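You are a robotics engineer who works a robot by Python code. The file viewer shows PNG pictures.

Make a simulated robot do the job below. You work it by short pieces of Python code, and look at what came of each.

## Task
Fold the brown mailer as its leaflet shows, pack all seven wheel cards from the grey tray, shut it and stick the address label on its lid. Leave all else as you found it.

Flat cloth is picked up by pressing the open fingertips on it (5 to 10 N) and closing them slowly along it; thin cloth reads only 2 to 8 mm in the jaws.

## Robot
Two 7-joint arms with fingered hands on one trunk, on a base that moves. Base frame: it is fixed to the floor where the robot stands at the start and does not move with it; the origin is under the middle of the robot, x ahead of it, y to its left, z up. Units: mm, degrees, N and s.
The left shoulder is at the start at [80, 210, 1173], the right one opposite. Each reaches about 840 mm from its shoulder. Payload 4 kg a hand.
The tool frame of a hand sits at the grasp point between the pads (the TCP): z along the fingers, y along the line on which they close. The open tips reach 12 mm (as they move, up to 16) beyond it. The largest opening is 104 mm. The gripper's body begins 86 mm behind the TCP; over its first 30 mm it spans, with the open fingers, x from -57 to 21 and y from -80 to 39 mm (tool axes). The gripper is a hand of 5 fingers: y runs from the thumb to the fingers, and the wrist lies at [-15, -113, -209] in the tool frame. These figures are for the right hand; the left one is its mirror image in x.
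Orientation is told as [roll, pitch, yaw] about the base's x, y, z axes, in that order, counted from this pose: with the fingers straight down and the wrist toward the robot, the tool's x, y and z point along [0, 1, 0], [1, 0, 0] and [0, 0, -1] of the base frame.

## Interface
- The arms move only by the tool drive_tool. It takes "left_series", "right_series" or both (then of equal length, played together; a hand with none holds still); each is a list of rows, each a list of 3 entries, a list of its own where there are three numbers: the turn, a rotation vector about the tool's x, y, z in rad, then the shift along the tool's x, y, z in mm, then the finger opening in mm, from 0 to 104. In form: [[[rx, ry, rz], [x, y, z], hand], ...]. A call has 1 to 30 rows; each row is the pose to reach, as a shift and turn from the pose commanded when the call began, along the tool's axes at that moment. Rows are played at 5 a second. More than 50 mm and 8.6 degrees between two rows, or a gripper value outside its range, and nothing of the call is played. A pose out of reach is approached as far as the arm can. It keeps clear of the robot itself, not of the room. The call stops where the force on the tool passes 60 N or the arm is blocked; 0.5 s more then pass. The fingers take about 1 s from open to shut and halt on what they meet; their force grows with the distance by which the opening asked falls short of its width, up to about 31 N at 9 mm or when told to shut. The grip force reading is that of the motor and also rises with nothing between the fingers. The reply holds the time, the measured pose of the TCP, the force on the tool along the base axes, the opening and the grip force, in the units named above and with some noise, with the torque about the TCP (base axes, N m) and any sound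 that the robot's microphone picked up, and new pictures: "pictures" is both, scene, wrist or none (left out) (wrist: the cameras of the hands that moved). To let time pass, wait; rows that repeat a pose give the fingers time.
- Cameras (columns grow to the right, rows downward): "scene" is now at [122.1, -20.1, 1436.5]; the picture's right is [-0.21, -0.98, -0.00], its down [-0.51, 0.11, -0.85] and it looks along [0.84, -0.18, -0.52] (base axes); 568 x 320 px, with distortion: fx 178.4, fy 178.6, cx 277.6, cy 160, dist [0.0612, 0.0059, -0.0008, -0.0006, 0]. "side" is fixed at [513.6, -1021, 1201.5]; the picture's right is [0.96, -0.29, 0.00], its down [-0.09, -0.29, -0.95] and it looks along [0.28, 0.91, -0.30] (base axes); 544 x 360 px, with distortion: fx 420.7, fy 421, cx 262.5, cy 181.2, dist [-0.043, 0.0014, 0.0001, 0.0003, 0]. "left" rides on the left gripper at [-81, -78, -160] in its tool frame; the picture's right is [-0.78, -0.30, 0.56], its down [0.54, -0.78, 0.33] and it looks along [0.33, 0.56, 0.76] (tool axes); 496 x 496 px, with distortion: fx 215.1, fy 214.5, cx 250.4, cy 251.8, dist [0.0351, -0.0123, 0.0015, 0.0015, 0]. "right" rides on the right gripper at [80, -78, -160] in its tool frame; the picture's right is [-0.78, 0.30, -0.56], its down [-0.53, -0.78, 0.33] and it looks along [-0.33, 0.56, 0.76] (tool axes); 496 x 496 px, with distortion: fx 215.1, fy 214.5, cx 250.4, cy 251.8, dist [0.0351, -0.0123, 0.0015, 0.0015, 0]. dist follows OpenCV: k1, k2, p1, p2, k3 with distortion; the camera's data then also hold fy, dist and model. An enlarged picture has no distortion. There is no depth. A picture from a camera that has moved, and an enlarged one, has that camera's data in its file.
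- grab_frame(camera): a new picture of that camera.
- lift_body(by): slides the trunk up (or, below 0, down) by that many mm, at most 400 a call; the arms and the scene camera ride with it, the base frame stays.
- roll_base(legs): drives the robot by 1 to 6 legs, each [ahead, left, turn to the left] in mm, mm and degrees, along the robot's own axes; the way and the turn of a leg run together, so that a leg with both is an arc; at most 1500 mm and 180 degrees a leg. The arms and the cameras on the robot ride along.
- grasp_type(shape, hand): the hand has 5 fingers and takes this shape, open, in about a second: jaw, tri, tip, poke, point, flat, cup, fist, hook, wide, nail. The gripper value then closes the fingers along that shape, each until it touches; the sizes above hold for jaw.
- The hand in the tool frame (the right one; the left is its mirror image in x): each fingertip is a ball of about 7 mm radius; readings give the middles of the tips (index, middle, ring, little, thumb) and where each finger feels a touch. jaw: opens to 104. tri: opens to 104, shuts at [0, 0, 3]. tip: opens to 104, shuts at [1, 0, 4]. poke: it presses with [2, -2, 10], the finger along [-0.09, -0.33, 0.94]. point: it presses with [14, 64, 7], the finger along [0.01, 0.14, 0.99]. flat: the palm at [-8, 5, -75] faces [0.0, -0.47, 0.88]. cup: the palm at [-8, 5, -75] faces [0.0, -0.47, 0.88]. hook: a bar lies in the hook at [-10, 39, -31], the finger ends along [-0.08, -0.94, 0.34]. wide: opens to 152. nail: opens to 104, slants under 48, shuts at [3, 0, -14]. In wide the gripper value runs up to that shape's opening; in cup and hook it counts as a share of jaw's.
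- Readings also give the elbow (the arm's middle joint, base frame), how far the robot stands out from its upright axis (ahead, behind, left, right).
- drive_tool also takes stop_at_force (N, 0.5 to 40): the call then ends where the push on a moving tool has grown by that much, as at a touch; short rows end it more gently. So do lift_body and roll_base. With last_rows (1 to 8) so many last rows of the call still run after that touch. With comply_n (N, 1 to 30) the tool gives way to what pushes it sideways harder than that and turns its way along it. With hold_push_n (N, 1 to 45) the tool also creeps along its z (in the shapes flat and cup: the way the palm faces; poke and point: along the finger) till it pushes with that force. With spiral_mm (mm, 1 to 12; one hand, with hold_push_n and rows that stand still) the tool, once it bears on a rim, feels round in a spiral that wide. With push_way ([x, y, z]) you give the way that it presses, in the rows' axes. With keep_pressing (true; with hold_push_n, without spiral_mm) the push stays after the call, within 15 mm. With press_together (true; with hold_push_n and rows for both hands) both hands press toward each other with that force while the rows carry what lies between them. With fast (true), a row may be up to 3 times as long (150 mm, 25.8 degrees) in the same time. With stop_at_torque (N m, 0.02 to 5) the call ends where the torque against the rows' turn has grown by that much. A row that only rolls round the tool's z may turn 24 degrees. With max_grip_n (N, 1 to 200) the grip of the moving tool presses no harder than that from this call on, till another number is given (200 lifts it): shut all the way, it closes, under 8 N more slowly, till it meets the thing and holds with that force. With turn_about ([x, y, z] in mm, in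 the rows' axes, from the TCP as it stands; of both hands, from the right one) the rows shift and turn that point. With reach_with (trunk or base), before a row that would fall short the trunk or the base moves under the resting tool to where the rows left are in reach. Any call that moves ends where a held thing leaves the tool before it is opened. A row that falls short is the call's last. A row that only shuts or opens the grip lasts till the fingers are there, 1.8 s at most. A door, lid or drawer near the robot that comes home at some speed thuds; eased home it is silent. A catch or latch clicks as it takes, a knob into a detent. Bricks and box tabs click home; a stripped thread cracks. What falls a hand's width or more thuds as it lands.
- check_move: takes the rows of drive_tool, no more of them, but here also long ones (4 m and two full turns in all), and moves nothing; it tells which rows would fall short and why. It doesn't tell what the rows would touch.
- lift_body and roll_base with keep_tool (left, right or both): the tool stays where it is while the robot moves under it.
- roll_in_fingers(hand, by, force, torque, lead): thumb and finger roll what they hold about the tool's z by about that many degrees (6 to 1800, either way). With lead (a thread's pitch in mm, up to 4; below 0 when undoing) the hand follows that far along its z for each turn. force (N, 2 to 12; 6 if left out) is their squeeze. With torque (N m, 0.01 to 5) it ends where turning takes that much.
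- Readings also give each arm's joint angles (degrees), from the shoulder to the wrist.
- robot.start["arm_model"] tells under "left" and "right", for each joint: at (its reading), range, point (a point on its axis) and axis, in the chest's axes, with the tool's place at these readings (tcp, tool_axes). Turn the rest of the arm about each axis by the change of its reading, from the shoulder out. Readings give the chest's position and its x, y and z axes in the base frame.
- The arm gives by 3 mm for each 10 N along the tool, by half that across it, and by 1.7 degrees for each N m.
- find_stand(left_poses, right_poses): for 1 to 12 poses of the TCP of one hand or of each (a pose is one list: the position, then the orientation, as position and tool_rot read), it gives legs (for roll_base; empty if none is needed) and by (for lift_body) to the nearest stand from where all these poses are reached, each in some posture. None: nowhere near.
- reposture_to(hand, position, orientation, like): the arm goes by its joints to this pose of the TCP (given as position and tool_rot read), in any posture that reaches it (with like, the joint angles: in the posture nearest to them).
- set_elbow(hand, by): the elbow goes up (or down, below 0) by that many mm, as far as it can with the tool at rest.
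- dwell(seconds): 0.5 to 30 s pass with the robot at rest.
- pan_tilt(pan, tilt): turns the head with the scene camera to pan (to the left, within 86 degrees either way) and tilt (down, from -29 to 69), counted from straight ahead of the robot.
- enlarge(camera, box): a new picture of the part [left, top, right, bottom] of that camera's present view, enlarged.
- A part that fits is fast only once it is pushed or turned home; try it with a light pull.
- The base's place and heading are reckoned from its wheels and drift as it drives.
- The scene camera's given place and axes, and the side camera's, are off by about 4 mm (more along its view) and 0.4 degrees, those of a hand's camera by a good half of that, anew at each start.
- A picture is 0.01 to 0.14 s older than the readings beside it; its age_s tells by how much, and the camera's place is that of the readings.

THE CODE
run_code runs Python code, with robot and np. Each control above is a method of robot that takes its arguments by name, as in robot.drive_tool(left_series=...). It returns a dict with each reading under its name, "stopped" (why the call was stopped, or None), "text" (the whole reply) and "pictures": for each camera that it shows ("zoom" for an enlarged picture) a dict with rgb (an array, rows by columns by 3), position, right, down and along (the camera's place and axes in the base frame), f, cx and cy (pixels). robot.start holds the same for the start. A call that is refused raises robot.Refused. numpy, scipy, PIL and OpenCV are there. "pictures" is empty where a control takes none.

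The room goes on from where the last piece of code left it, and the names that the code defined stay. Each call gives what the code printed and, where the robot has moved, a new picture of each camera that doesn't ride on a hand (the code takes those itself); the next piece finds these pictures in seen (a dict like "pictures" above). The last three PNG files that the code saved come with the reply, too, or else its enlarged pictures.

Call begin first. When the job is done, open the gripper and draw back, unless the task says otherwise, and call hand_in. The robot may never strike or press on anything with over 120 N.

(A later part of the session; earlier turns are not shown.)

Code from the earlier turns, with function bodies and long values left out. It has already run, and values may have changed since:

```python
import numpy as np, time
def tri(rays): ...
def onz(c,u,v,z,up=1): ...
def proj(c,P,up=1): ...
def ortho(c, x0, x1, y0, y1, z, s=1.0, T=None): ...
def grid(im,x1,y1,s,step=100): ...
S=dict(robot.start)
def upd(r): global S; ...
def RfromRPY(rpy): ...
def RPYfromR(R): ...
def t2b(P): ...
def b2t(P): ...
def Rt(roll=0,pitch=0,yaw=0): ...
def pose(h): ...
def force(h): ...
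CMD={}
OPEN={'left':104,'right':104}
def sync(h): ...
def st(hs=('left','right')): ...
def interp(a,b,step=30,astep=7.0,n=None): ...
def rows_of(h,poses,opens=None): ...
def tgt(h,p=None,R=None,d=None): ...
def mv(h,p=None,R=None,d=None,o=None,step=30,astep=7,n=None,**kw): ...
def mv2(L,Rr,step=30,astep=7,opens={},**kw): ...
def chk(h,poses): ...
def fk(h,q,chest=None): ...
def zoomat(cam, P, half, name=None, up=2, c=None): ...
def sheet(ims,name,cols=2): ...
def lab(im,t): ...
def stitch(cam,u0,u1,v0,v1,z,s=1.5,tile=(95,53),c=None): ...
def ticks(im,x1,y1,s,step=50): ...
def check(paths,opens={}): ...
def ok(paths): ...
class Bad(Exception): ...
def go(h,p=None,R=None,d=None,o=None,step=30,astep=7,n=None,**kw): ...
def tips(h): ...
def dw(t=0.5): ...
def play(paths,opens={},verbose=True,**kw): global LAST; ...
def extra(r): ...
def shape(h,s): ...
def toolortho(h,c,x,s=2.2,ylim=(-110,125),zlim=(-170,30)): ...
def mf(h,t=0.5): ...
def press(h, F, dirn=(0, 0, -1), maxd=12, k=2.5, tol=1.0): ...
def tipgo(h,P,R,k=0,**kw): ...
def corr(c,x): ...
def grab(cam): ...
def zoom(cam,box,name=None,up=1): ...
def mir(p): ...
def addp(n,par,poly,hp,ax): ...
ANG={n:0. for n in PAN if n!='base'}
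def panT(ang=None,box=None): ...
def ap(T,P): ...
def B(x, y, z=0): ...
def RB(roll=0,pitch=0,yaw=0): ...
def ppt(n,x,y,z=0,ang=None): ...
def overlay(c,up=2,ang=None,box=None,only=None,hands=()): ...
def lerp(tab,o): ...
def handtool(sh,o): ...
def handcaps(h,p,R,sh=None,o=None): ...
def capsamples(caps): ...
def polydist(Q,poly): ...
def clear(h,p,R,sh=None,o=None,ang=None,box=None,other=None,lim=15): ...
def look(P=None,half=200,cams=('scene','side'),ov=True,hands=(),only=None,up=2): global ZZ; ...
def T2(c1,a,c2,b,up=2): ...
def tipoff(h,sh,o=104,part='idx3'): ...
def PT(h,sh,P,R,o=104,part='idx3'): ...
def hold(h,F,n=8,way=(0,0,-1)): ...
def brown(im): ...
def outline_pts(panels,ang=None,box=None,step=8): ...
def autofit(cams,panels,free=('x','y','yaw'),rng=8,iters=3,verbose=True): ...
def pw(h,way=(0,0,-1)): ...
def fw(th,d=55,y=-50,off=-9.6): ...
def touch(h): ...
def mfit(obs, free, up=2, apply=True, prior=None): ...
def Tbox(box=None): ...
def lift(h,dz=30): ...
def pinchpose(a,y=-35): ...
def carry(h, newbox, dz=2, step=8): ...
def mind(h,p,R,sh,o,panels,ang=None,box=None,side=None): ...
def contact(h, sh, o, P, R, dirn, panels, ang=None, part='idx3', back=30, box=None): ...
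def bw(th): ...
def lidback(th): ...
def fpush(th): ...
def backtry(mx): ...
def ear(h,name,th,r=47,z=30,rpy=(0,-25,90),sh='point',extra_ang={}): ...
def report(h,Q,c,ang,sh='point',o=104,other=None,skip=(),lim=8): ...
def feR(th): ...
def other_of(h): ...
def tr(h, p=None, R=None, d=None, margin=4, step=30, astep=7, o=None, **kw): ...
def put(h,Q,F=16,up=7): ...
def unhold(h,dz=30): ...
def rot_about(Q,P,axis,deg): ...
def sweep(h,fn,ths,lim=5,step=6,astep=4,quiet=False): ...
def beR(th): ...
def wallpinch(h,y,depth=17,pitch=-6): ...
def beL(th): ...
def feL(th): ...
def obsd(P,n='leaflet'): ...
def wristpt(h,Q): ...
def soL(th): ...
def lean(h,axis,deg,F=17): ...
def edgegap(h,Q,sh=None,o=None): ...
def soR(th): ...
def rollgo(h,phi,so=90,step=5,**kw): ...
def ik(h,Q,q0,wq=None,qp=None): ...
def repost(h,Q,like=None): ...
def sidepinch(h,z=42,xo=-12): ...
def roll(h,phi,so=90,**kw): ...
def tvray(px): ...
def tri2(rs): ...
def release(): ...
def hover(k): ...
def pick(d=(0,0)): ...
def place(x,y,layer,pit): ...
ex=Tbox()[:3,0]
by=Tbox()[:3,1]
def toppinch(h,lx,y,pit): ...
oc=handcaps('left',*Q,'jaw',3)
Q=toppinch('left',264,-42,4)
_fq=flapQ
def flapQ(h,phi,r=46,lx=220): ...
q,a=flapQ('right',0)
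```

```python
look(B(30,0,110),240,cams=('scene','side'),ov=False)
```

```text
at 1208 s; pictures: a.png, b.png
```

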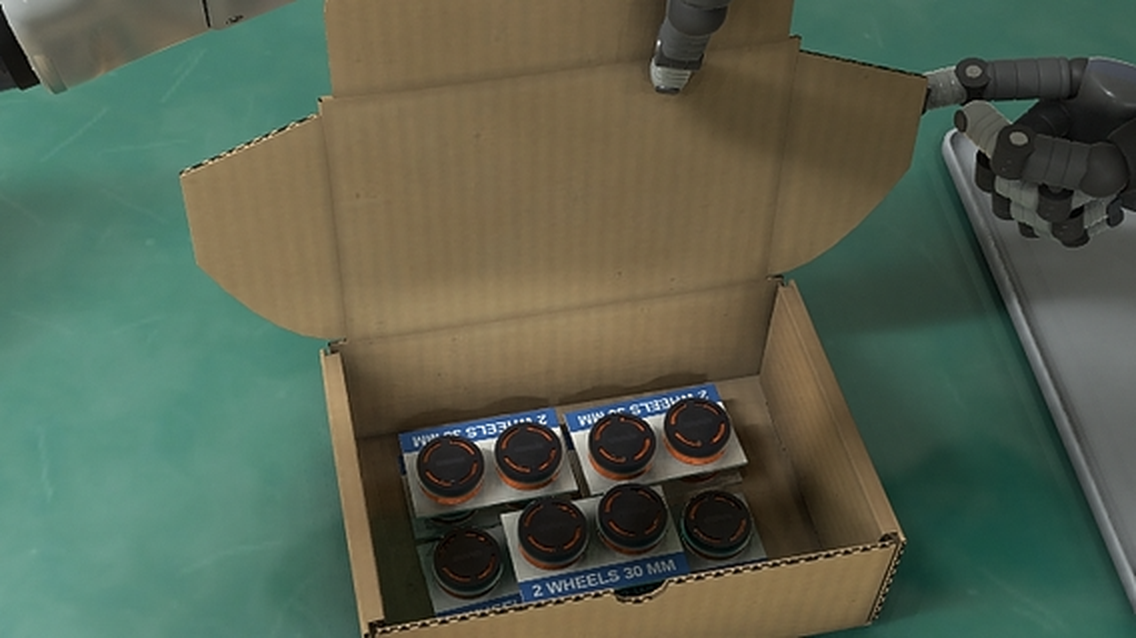

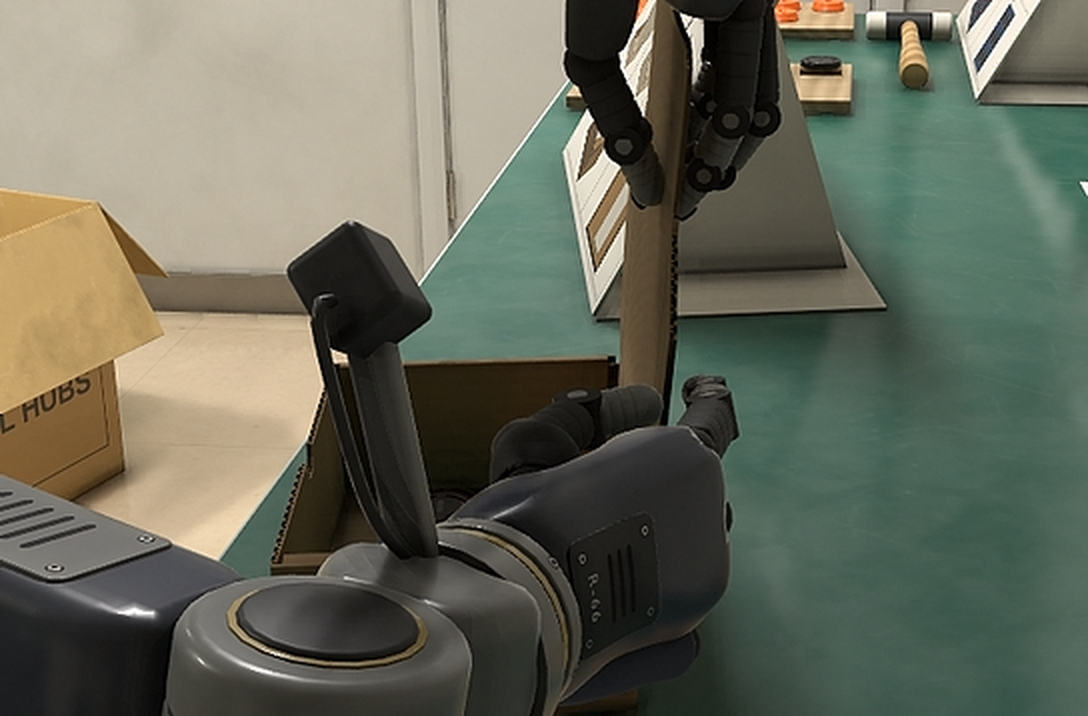

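```python
c=ZZ['scene']; s=ZZ['side']
obs=[(c,(320,99),'lid',(271,97.5,0)),(c,(799,37),'lid',(271,-97.5,0)),(c,(181,175),'lfL',(244,155.5,1.5)),(c,(197,263),'lfL',(195,155.5,1.5)),
     (c,(926,77),'lfR',(244,-155.5,1.5)),(c,(909,166),'lfR',(195,-155.5,1.5)),(c,(374,632),'front',(-136.5,105,0)),(c,(895,541),'front',(-136.5,-105,0)),
     (s,(272,567),'soR',(-70.5,-177,-1.5)),(s,(612,357),'soL',(70.5,177,0)),(s,(673,335),'lfR',(244,-155,0))]
mfit(obs,['x','y','yaw','back','lid','lfL','lfR'])
ex=Tbox()[:3,0]; by=Tbox()[:3,1]
def sweepflap(h,phis,**kw):
    for p in phis:
        q,a=flapQ(h,p,**kw); go(h,*q,step=6,astep=4); ANG.update(a)
        oth='left' if h=='right' else 'right'
        print(p,force(h),touch(h),'| holder',force(oth),np.array(S[oth+'_fingertips'])[[0,2,4],1])
        if np.linalg.norm(force(h))>7: raise Bad('force')
sweepflap('right',(0,15,30,45,60))
look(B(30,-30,110),220,cams=('scene','left'),ov=True,only=['lid','tuck','lfR','front'])
```

```text
fit {'x': 688.4, 'y': -1.6, 'yaw': 10.9, 'back': 83.5, 'lid': 0.8, 'lfL': -0.8, 'lfR': 3.3} res [ 0.5  0.4 -0.5  0.2  0.5 -0.4  0.9  0.2 -0.2  1.2 -1.3  1.4  1.8 -0.2 -0.8  0.3 -0.  -1.3  0.5 -1.3  1.   1.4]
0 [-0.4  0.2  0. ] [] | holder [ 0.6 -0.8  0.6] [ 8.8  8.6 -2.4]
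15 [-0.5 -0.9  0.7] ['idx'] | holder [-0.4 -1.   0.5] [ 7.8  8.6 -2.4]
30 [0.8 1.1 0.4] ['idx'] | holder [-1.4 -0.1 -0.2] [ 6.5  8.6 -4.2]
45 [ 2.2 -1.4 -1.8] ['idx'] | holder [-1.8  1.4  1.1] [ 6.5  9.  -5.6]
60 [ 2.3 -1.  -0.2] ['idx'] | holder [-2.4  0.9  1.1] [ 7.5  9.  -5.6]
at 1214 s; pictures: scene, side, a.png, b.png
```

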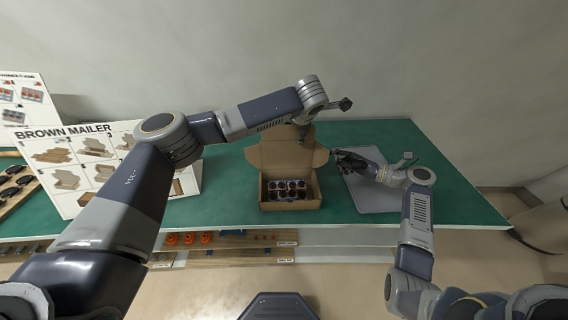

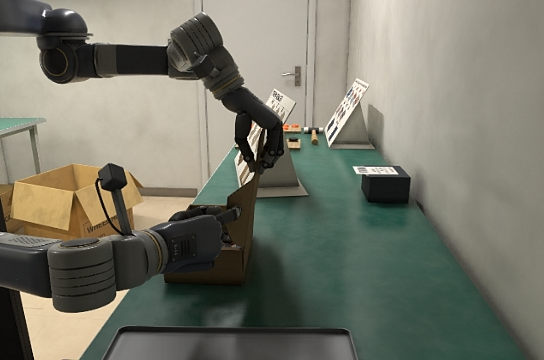

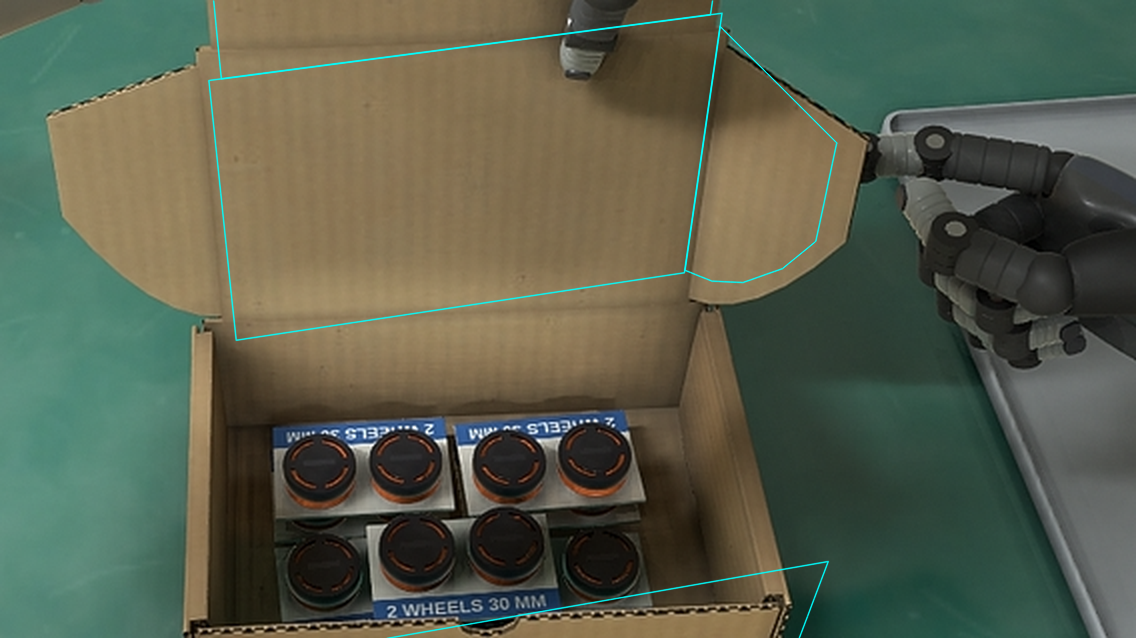

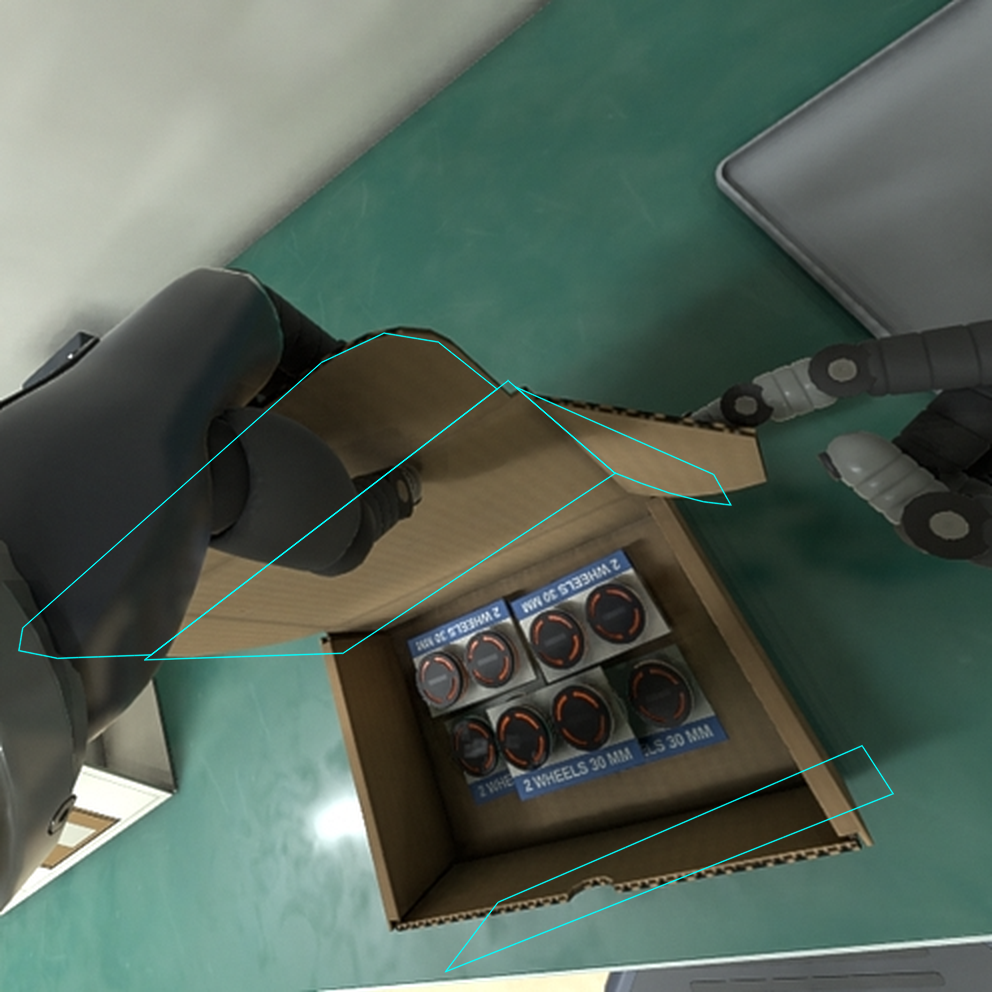

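```python
c=ZZ['scene']; s=ZZ['left']
obs=[(c,(199,49),'lid',(271,97.5,0)),(c,(727,30),'lid',(271,-97.5,0)),(c,(48,117),'lfL',(244,155.5,1.5)),(c,(63,216),'lfL',(195,155.5,1.5)),
     (c,(868,138),'lfR',(244,-155.5,1.5)),(c,(846,241),'lfR',(195,-155.5,1.5)),(c,(190,630),'front',(-136.5,105,0)),(c,(781,604),'front',(-136.5,-105,0)),
     (c,(203,320),'back',(136.5,105,0)),(s,(398,923),'front',(-136.5,105,0)),(s,(858,846),'front',(-136.5,-105,0))]
mfit(obs,['x','y','yaw','back','lid','lfL','lfR'])
ex=Tbox()[:3,0]; by=Tbox()[:3,1]
print(tips('right')[0], np.linalg.inv(panT()['lfR'])@np.r_[tips('right')[0],1])
p0=int(ANG['lfR'])
sweepflap('right',(p0+8,p0+20,p0+32,p0+45))
look(B(30,-30,110),240,cams=('scene','left'),ov=True,only=['lid','tuck','lfR','front'])
```

```text
fit {'x': 689.9, 'y': 12.3, 'yaw': 2.8, 'back': 88.3, 'lid': -6.7, 'lfL': -0.3, 'lfR': 32.6} res [ 0.6 -0.   0.5  0.3  1.  -0.3  1.4  0.6 -0.  -0.  -0.3 -0.2  3.6 -3.3 -2.1 -3.2  1.1 -0.  -2.6  5.4 -2.5  1.7]
[ 760.  -119.4  954.4] [ 219.7 -139.6   -4.     1. ]
40 [ 3.5  0.9 -0.3] ['idx'] | holder [-2.9  0.9  0.7] [ 6.4  8.7 -5.6]
52 [ 3.  -0.1 -0.8] ['idx'] | holder [-2.7  0.4  0.6] [ 6.4  8.7 -5.6]
64 [ 2.5 -1.8  0.9] ['idx'] | holder [-2.   0.9  0.1] [ 6.4  9.4 -5.6]
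77 [ 1.6 -1.8 -0.8] ['idx'] | holder [-2.1  1.6  0.7] [ 6.4  9.4 -5.6]
at 1218 s; pictures: scene, side, a.png, b.png
```

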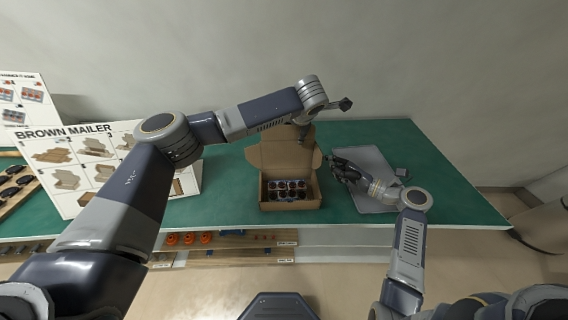

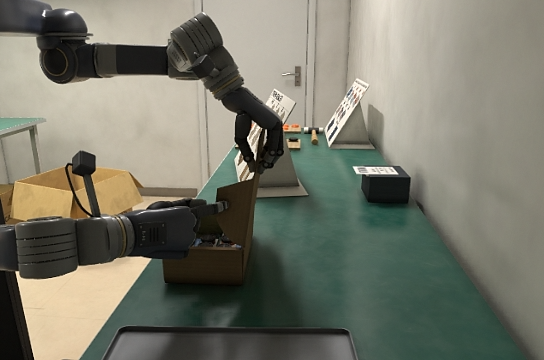

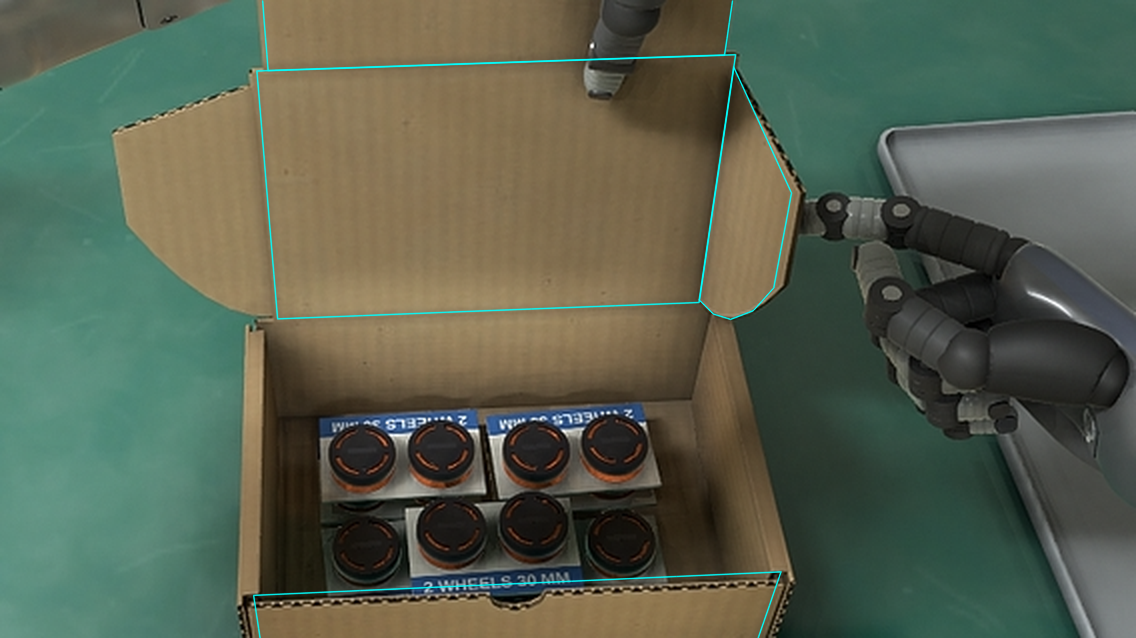

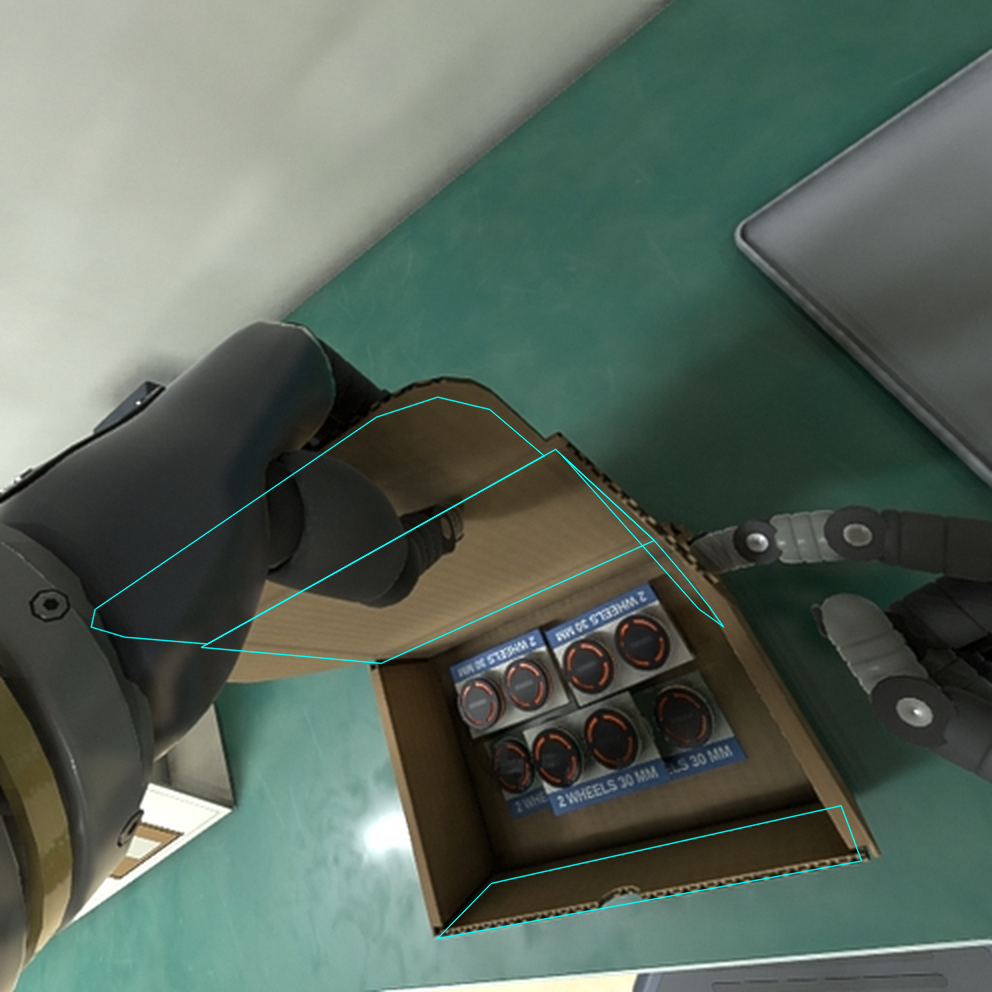

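```python
sweepflap('right',(90,102,114,126,138))
look(B(30,-30,110),240,cams=('scene','left'),ov=True,only=['lid','tuck','lfR','front'])
```

```text
90 [ 3.  -1.9  0. ] ['idx'] | holder [-1.6  3.   0.3] [ 6.7  9.4 -4.2]
102 [ 0.3 -1.4  0.7] ['idx'] | holder [-0.1  3.2  0. ] [ 6.7  9.2 -4.2]
114 [-1.3 -1.3 -0.3] ['idx'] | holder [ 0.4  2.  -0.3] [ 8.2  8.2 -3.4]
126 [ 0.2 -2.4 -0.7] ['idx'] | holder [1.  3.  1.6] [ 8.2  8.2 -3.4]
138 [-0.6 -2.6  0.2] ['idx'] | holder [0.2 2.  0.8] [ 8.5  6.8 -4.2]
at 1223 s; pictures: scene, side, a.png, b.png
```

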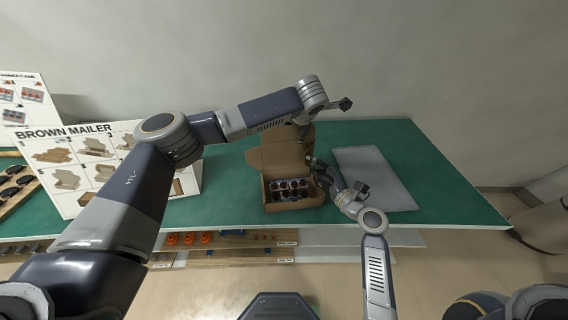

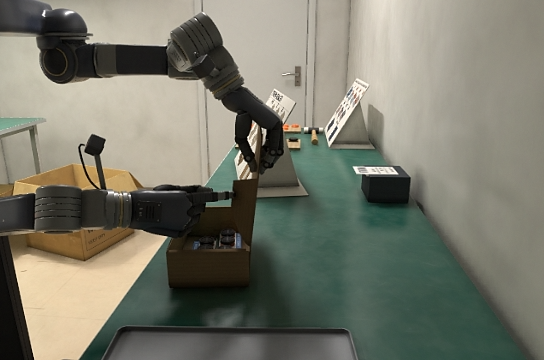

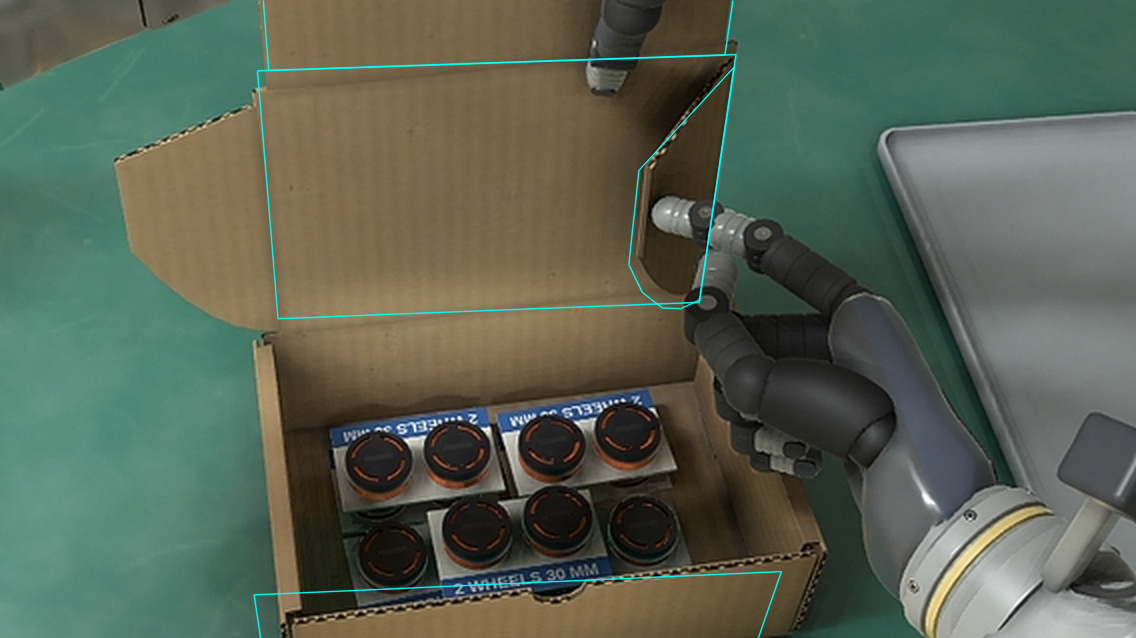

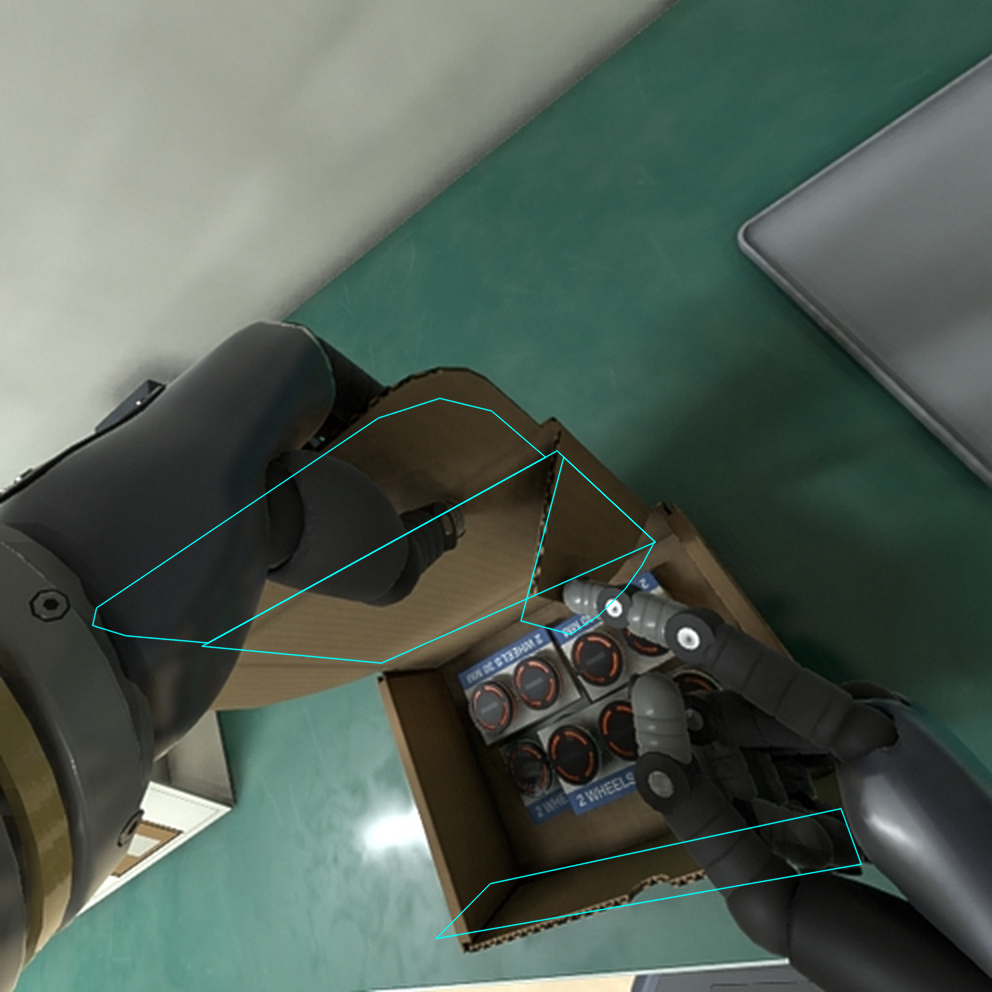

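```python
c=ZZ['scene']; s=ZZ['left']
obs=[(c,(255,90),'lid',(271,97.5,0)),(c,(735,42),'lid',(271,-97.5,0)),(c,(116,162),'lfL',(244,155.5,1.5)),(c,(131,250),'lfL',(195,155.5,1.5)),
     (c,(648,165),'lfR',(244,-155.5,0)),(c,(641,257),'lfR',(195,-155.5,0)),(c,(290,619),'front',(-136.5,105,0)),(c,(816,547),'front',(-136.5,-105,0)),
     (c,(264,336),'back',(136.5,105,0))]
mfit(obs,['x','y','yaw','back','lid','lfL','lfR'])
ex=Tbox()[:3,0]; by=Tbox()[:3,1]
print(tips('right')[0], np.linalg.inv(panT()['lfR'])@np.r_[tips('right')[0],1])
```

```text
fit {'x': 689.2, 'y': 3.5, 'yaw': 8.5, 'back': 86.5, 'lid': -3.8, 'lfL': -0.9, 'lfR': 136.6} res [-0.  -0.1 -0.7 -0.2  0.3 -0.7  0.8  0.7  0.3  0.3 -0.7  0.5  1.7 -0.4 -1.3  0.6 -0.4 -0.2]
[739.7 -54.4 957.3] [ 220.  -148.8   -9.2    1. ]
at 1223 s; pictures: none, as the robot has not moved
```

```python
sweepflap('right',(130,118,106,94,82),r=48)
go('right',d=-20*by-5*ex)
ANG['lfR']=92
look(B(30,-30,110),240,cams=('scene','left'),ov=True,only=['lid','tuck','lfR','front'])
z=zoomat('scene',ppt('lfR',220,-125,0,ANG),90,'c.png',c=grab('scene')); ZF=z
```

```text
130 [-2.8 -0.8  0.1] ['idx'] | holder [0.7 0.7 0.3] [ 8.5  6.8 -4.2]
118 [-0.8 -0.8  0.1] ['idx'] | holder [0.3 1.3 1.1] [ 8.5  6.8 -4.2]
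106 [ 0.5  0.2 -1.1] ['idx'] | holder [0.4 0.9 1.1] [ 8.5  6.8 -4.2]
94 [-0.3 -0.  -0.3] [] | holder [ 0.5 -0.7  0.1] [ 8.5  6.8 -4.2]
82 [-0.5  0.2  1. ] [] | holder [-0.1  1.6  1.3] [ 8.5  6.7 -4.2]
at 1229 s; pictures: scene, side, a.png, b.png, c.png
```

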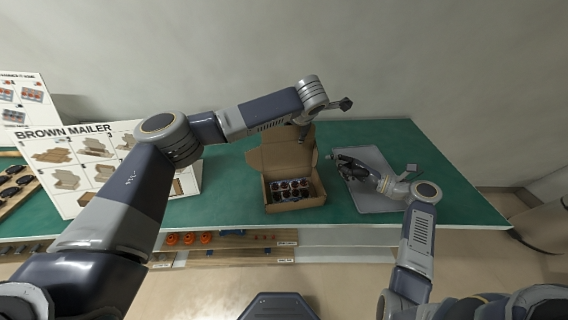

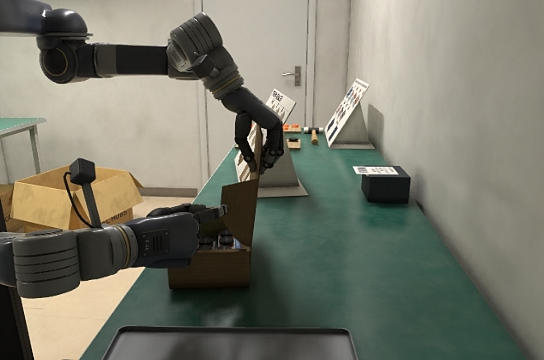

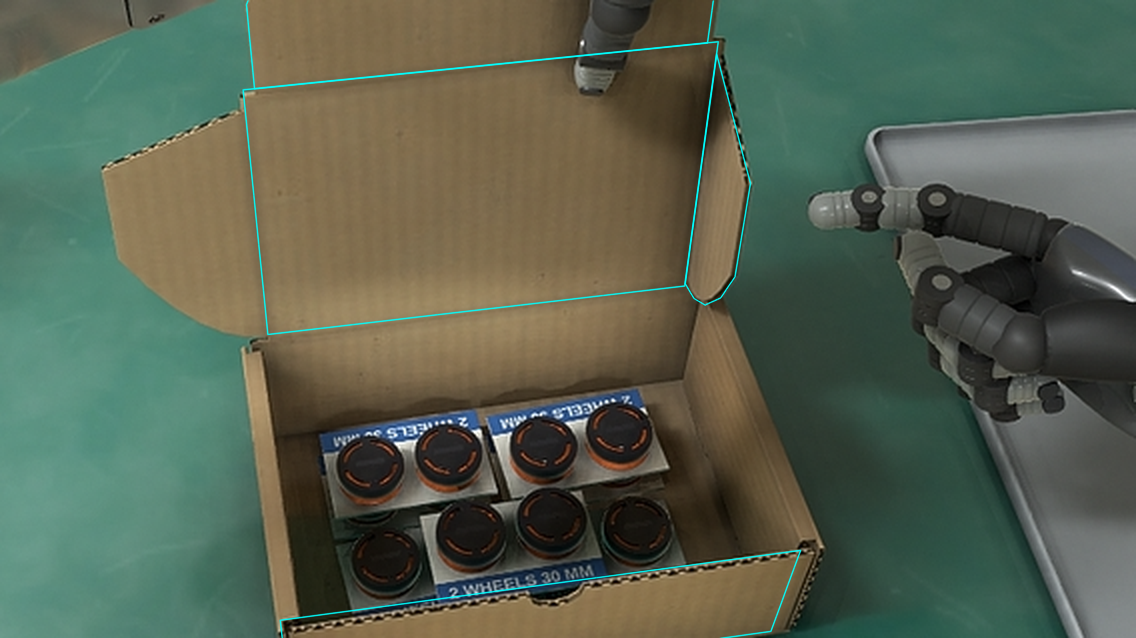

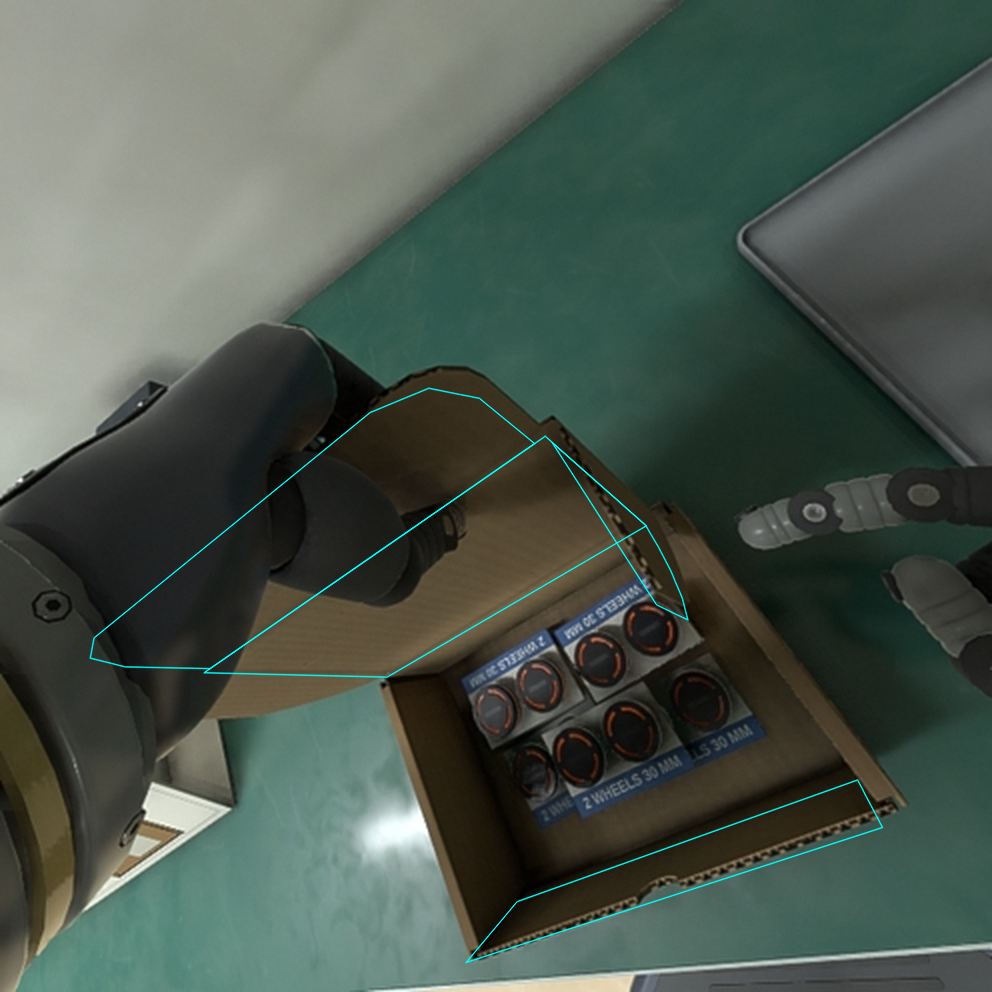

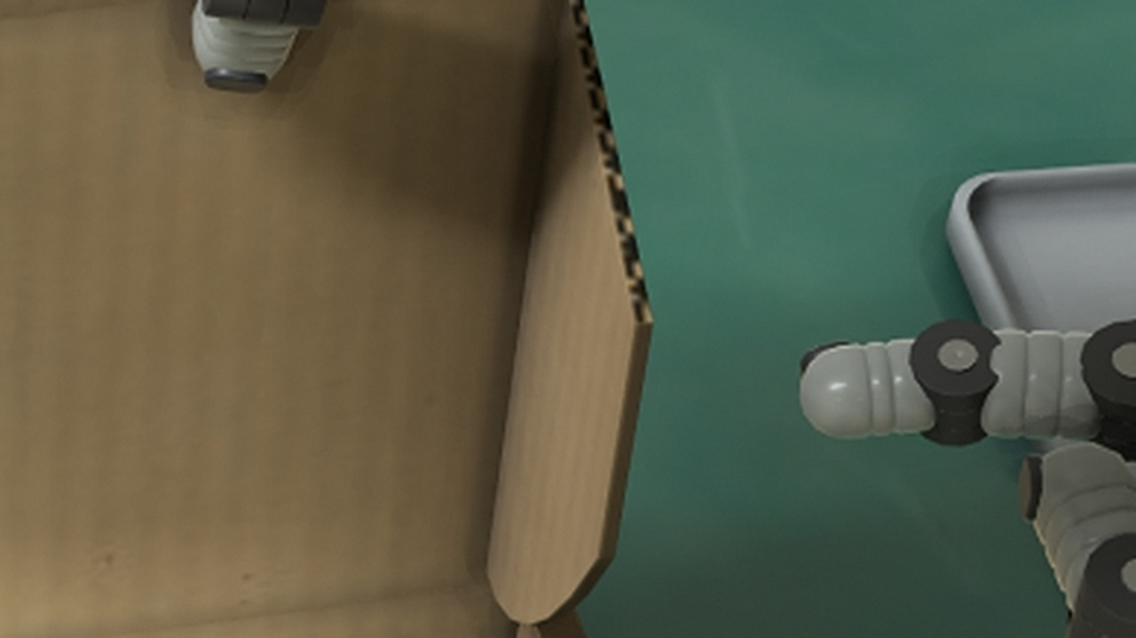

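```python
ANG['lfR']=95
play({'left':[CMD['left']]*7},{'left':[5,10,16,24,34,44,48]}); print(force('left'),touch('left'))
go('left',d=CMD['left'][1]@np.array([0,0,-100.]),step=15)
tr('left',p=[680,120,1090],R=Rt(0,0,-20))
tr('left',p=[590,270,1000],R=Rt(0,0,-45))
tr('right',d=[-10,-50,10])
st()
look(B(30,0,120),250,cams=('scene','side'),ov=True,only=['lid','tuck','lfR','lfL','front'])
```

```text
[-0.3 -0.   0.3] []
L p [588.3 271.3 997.7] rpy [  0.   -0.2 -45.1] F [-0.6  0.2  0.3] w 46.5 gf 0.1 jaw q [ 78  68 -68 121  86 -82  -8] elb [ 319.  531. 1056.]
R p [ 669.  -179.7  954.7] rpy [78.2 -0.1  4.5] F [ 0.9 -0.3  0. ] w 96.0 gf 0.0 point q [ 51  22 -17  83  88 -93   6] elb [ 332. -236.  891.]
at 1239 s; pictures: scene, side, a.png, b.png
```

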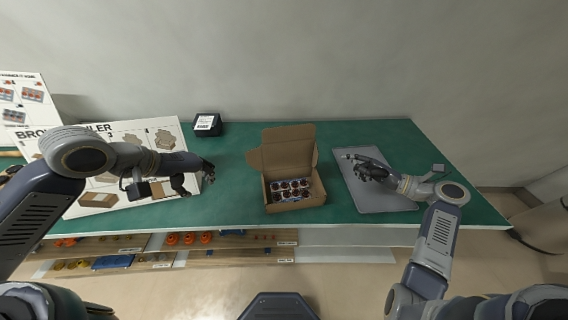

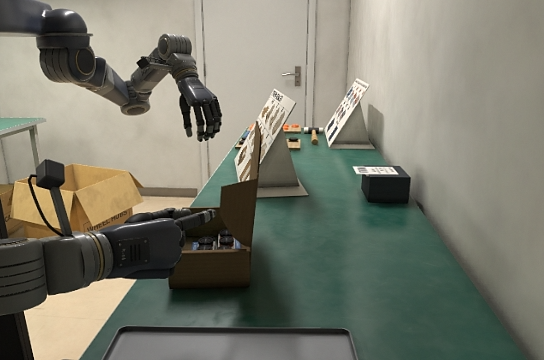

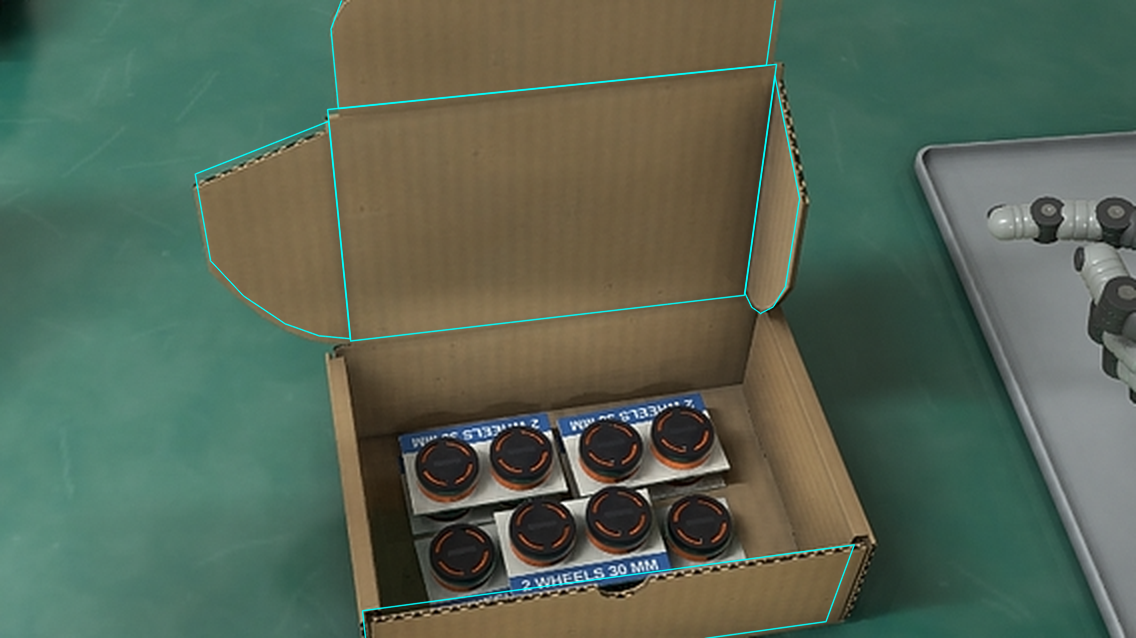

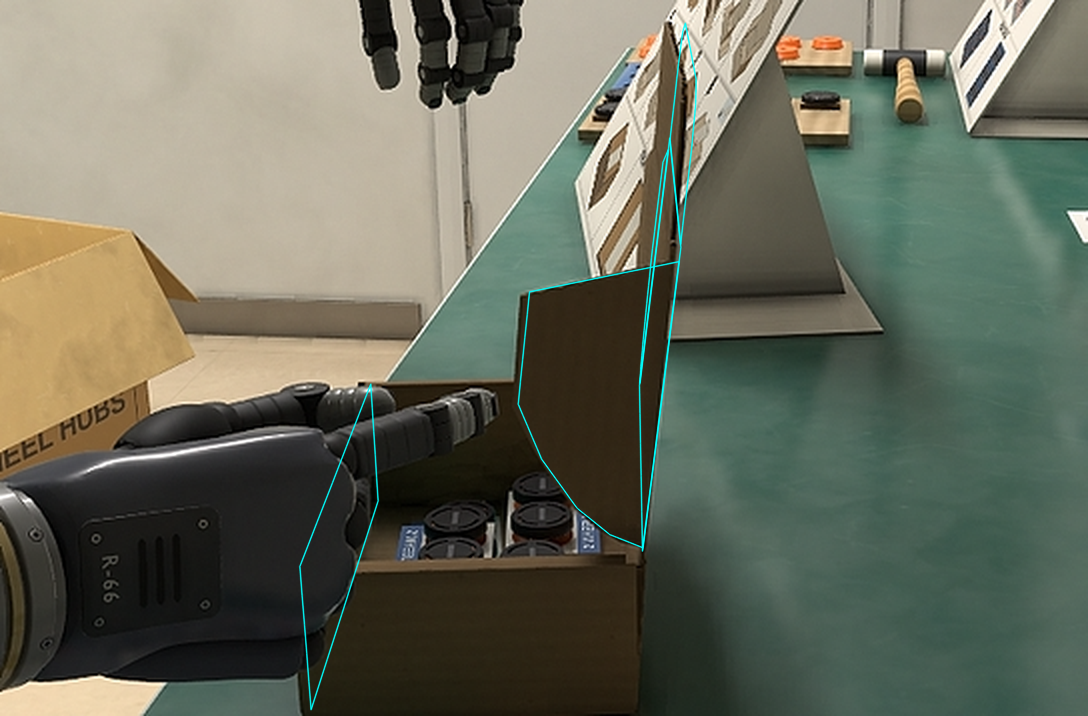

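```python
c=ZZ['scene']; s=ZZ['side']
obs=[(c,(327,115),'lid',(271,97.5,0)),(c,(782,64),'lid',(271,-97.5,0)),(c,(195,186),'lfL',(244,155.5,1.5)),(c,(210,265),'lfL',(195,155.5,1.5)),
     (c,(806,202),'lfR',(244,-155.5,0)),(c,(792,286),'lfR',(195,-155.5,0)),(c,(370,618),'front',(-136.5,105,0)),(c,(864,544),'front',(-136.5,-105,0)),
     (c,(336,347),'back',(136.5,105,0)),(s,(521,296),'lfR',(244,-155.5,0)),(s,(677,262),'lfR',(265,-97,0)),(s,(668,20),'tuck',(334,69,0))]
mfit(obs,['x','y','yaw','back','lid','lfL','lfR','tuck'])
ex=Tbox()[:3,0]; by=Tbox()[:3,1]
tr('right',p=[640,-200,1010],R=Rt(0,0,40))
shape('right','jaw')
Q=toppinch('right',264,42,5)
print(check({'right':[(Q[0]+[0,0,100],Q[1]),Q]}))
tr('right',p=[680,-90,1100],R=Rt(0,3,20),o=50)
tr('right',p=Q[0]+Q[1]@np.array([0,0,-100.]),R=Q[1])
tr('right',p=Q[0]+Q[1]@np.array([0,0,-20.]),step=15)
tr('right',p=Q[0],step=6,margin=2); print(force('right'),touch('right'))
st()
look(Q[0]+[0,0,20],130,cams=('side','right'),ov=True,only=['lid','tuck'])
```

```text
fit {'x': 687.4, 'y': 0.9, 'yaw': 9.4, 'back': 85.0, 'lid': -1.2, 'lfL': -1.9, 'lfR': 93.8, 'tuck': 3.3} res [ 0.2  0.5 -0.5  0.4  0.3 -1.4  0.6  1.3  0.4 -0.2 -0.1  0.9  0.7 -0.  -0.9  0.1 -0.5 -0.4  1.6 -0.1 -0.9 -0.3 -0.   1. ]
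every row is in reach
right fingertips at the last pose, as now bent (base frame): [[784.0, -252.0, 989.0], [784.0, -269.0, 989.0], [776.0, -285.0, 992.0], [773.0, -298.0, 1009.0], [674.0, -232.0, 1001.0]]
  ! right off target by [-1.5  1.8 -3.9]
[-0.4  0.   1. ] []
L p [590.3 270.9 998.3] rpy [  0.   -0.3 -45.1] F [-0.6 -0.3  0. ] w 46.5 gf 0.1 jaw q [ 78  68 -68 121  85 -82  -8] elb [ 317.  531. 1058.]
R p [769.1  57.5 999.8] rpy [-0.4  5.1  9.6] F [-0.4  0.   1. ] w 49.5 gf 0.1 jaw q [ 11  81 -70  78  51 -87  50] elb [ 561. -237. 1124.]
at 1251 s; pictures: scene, side, a.png, b.png
```

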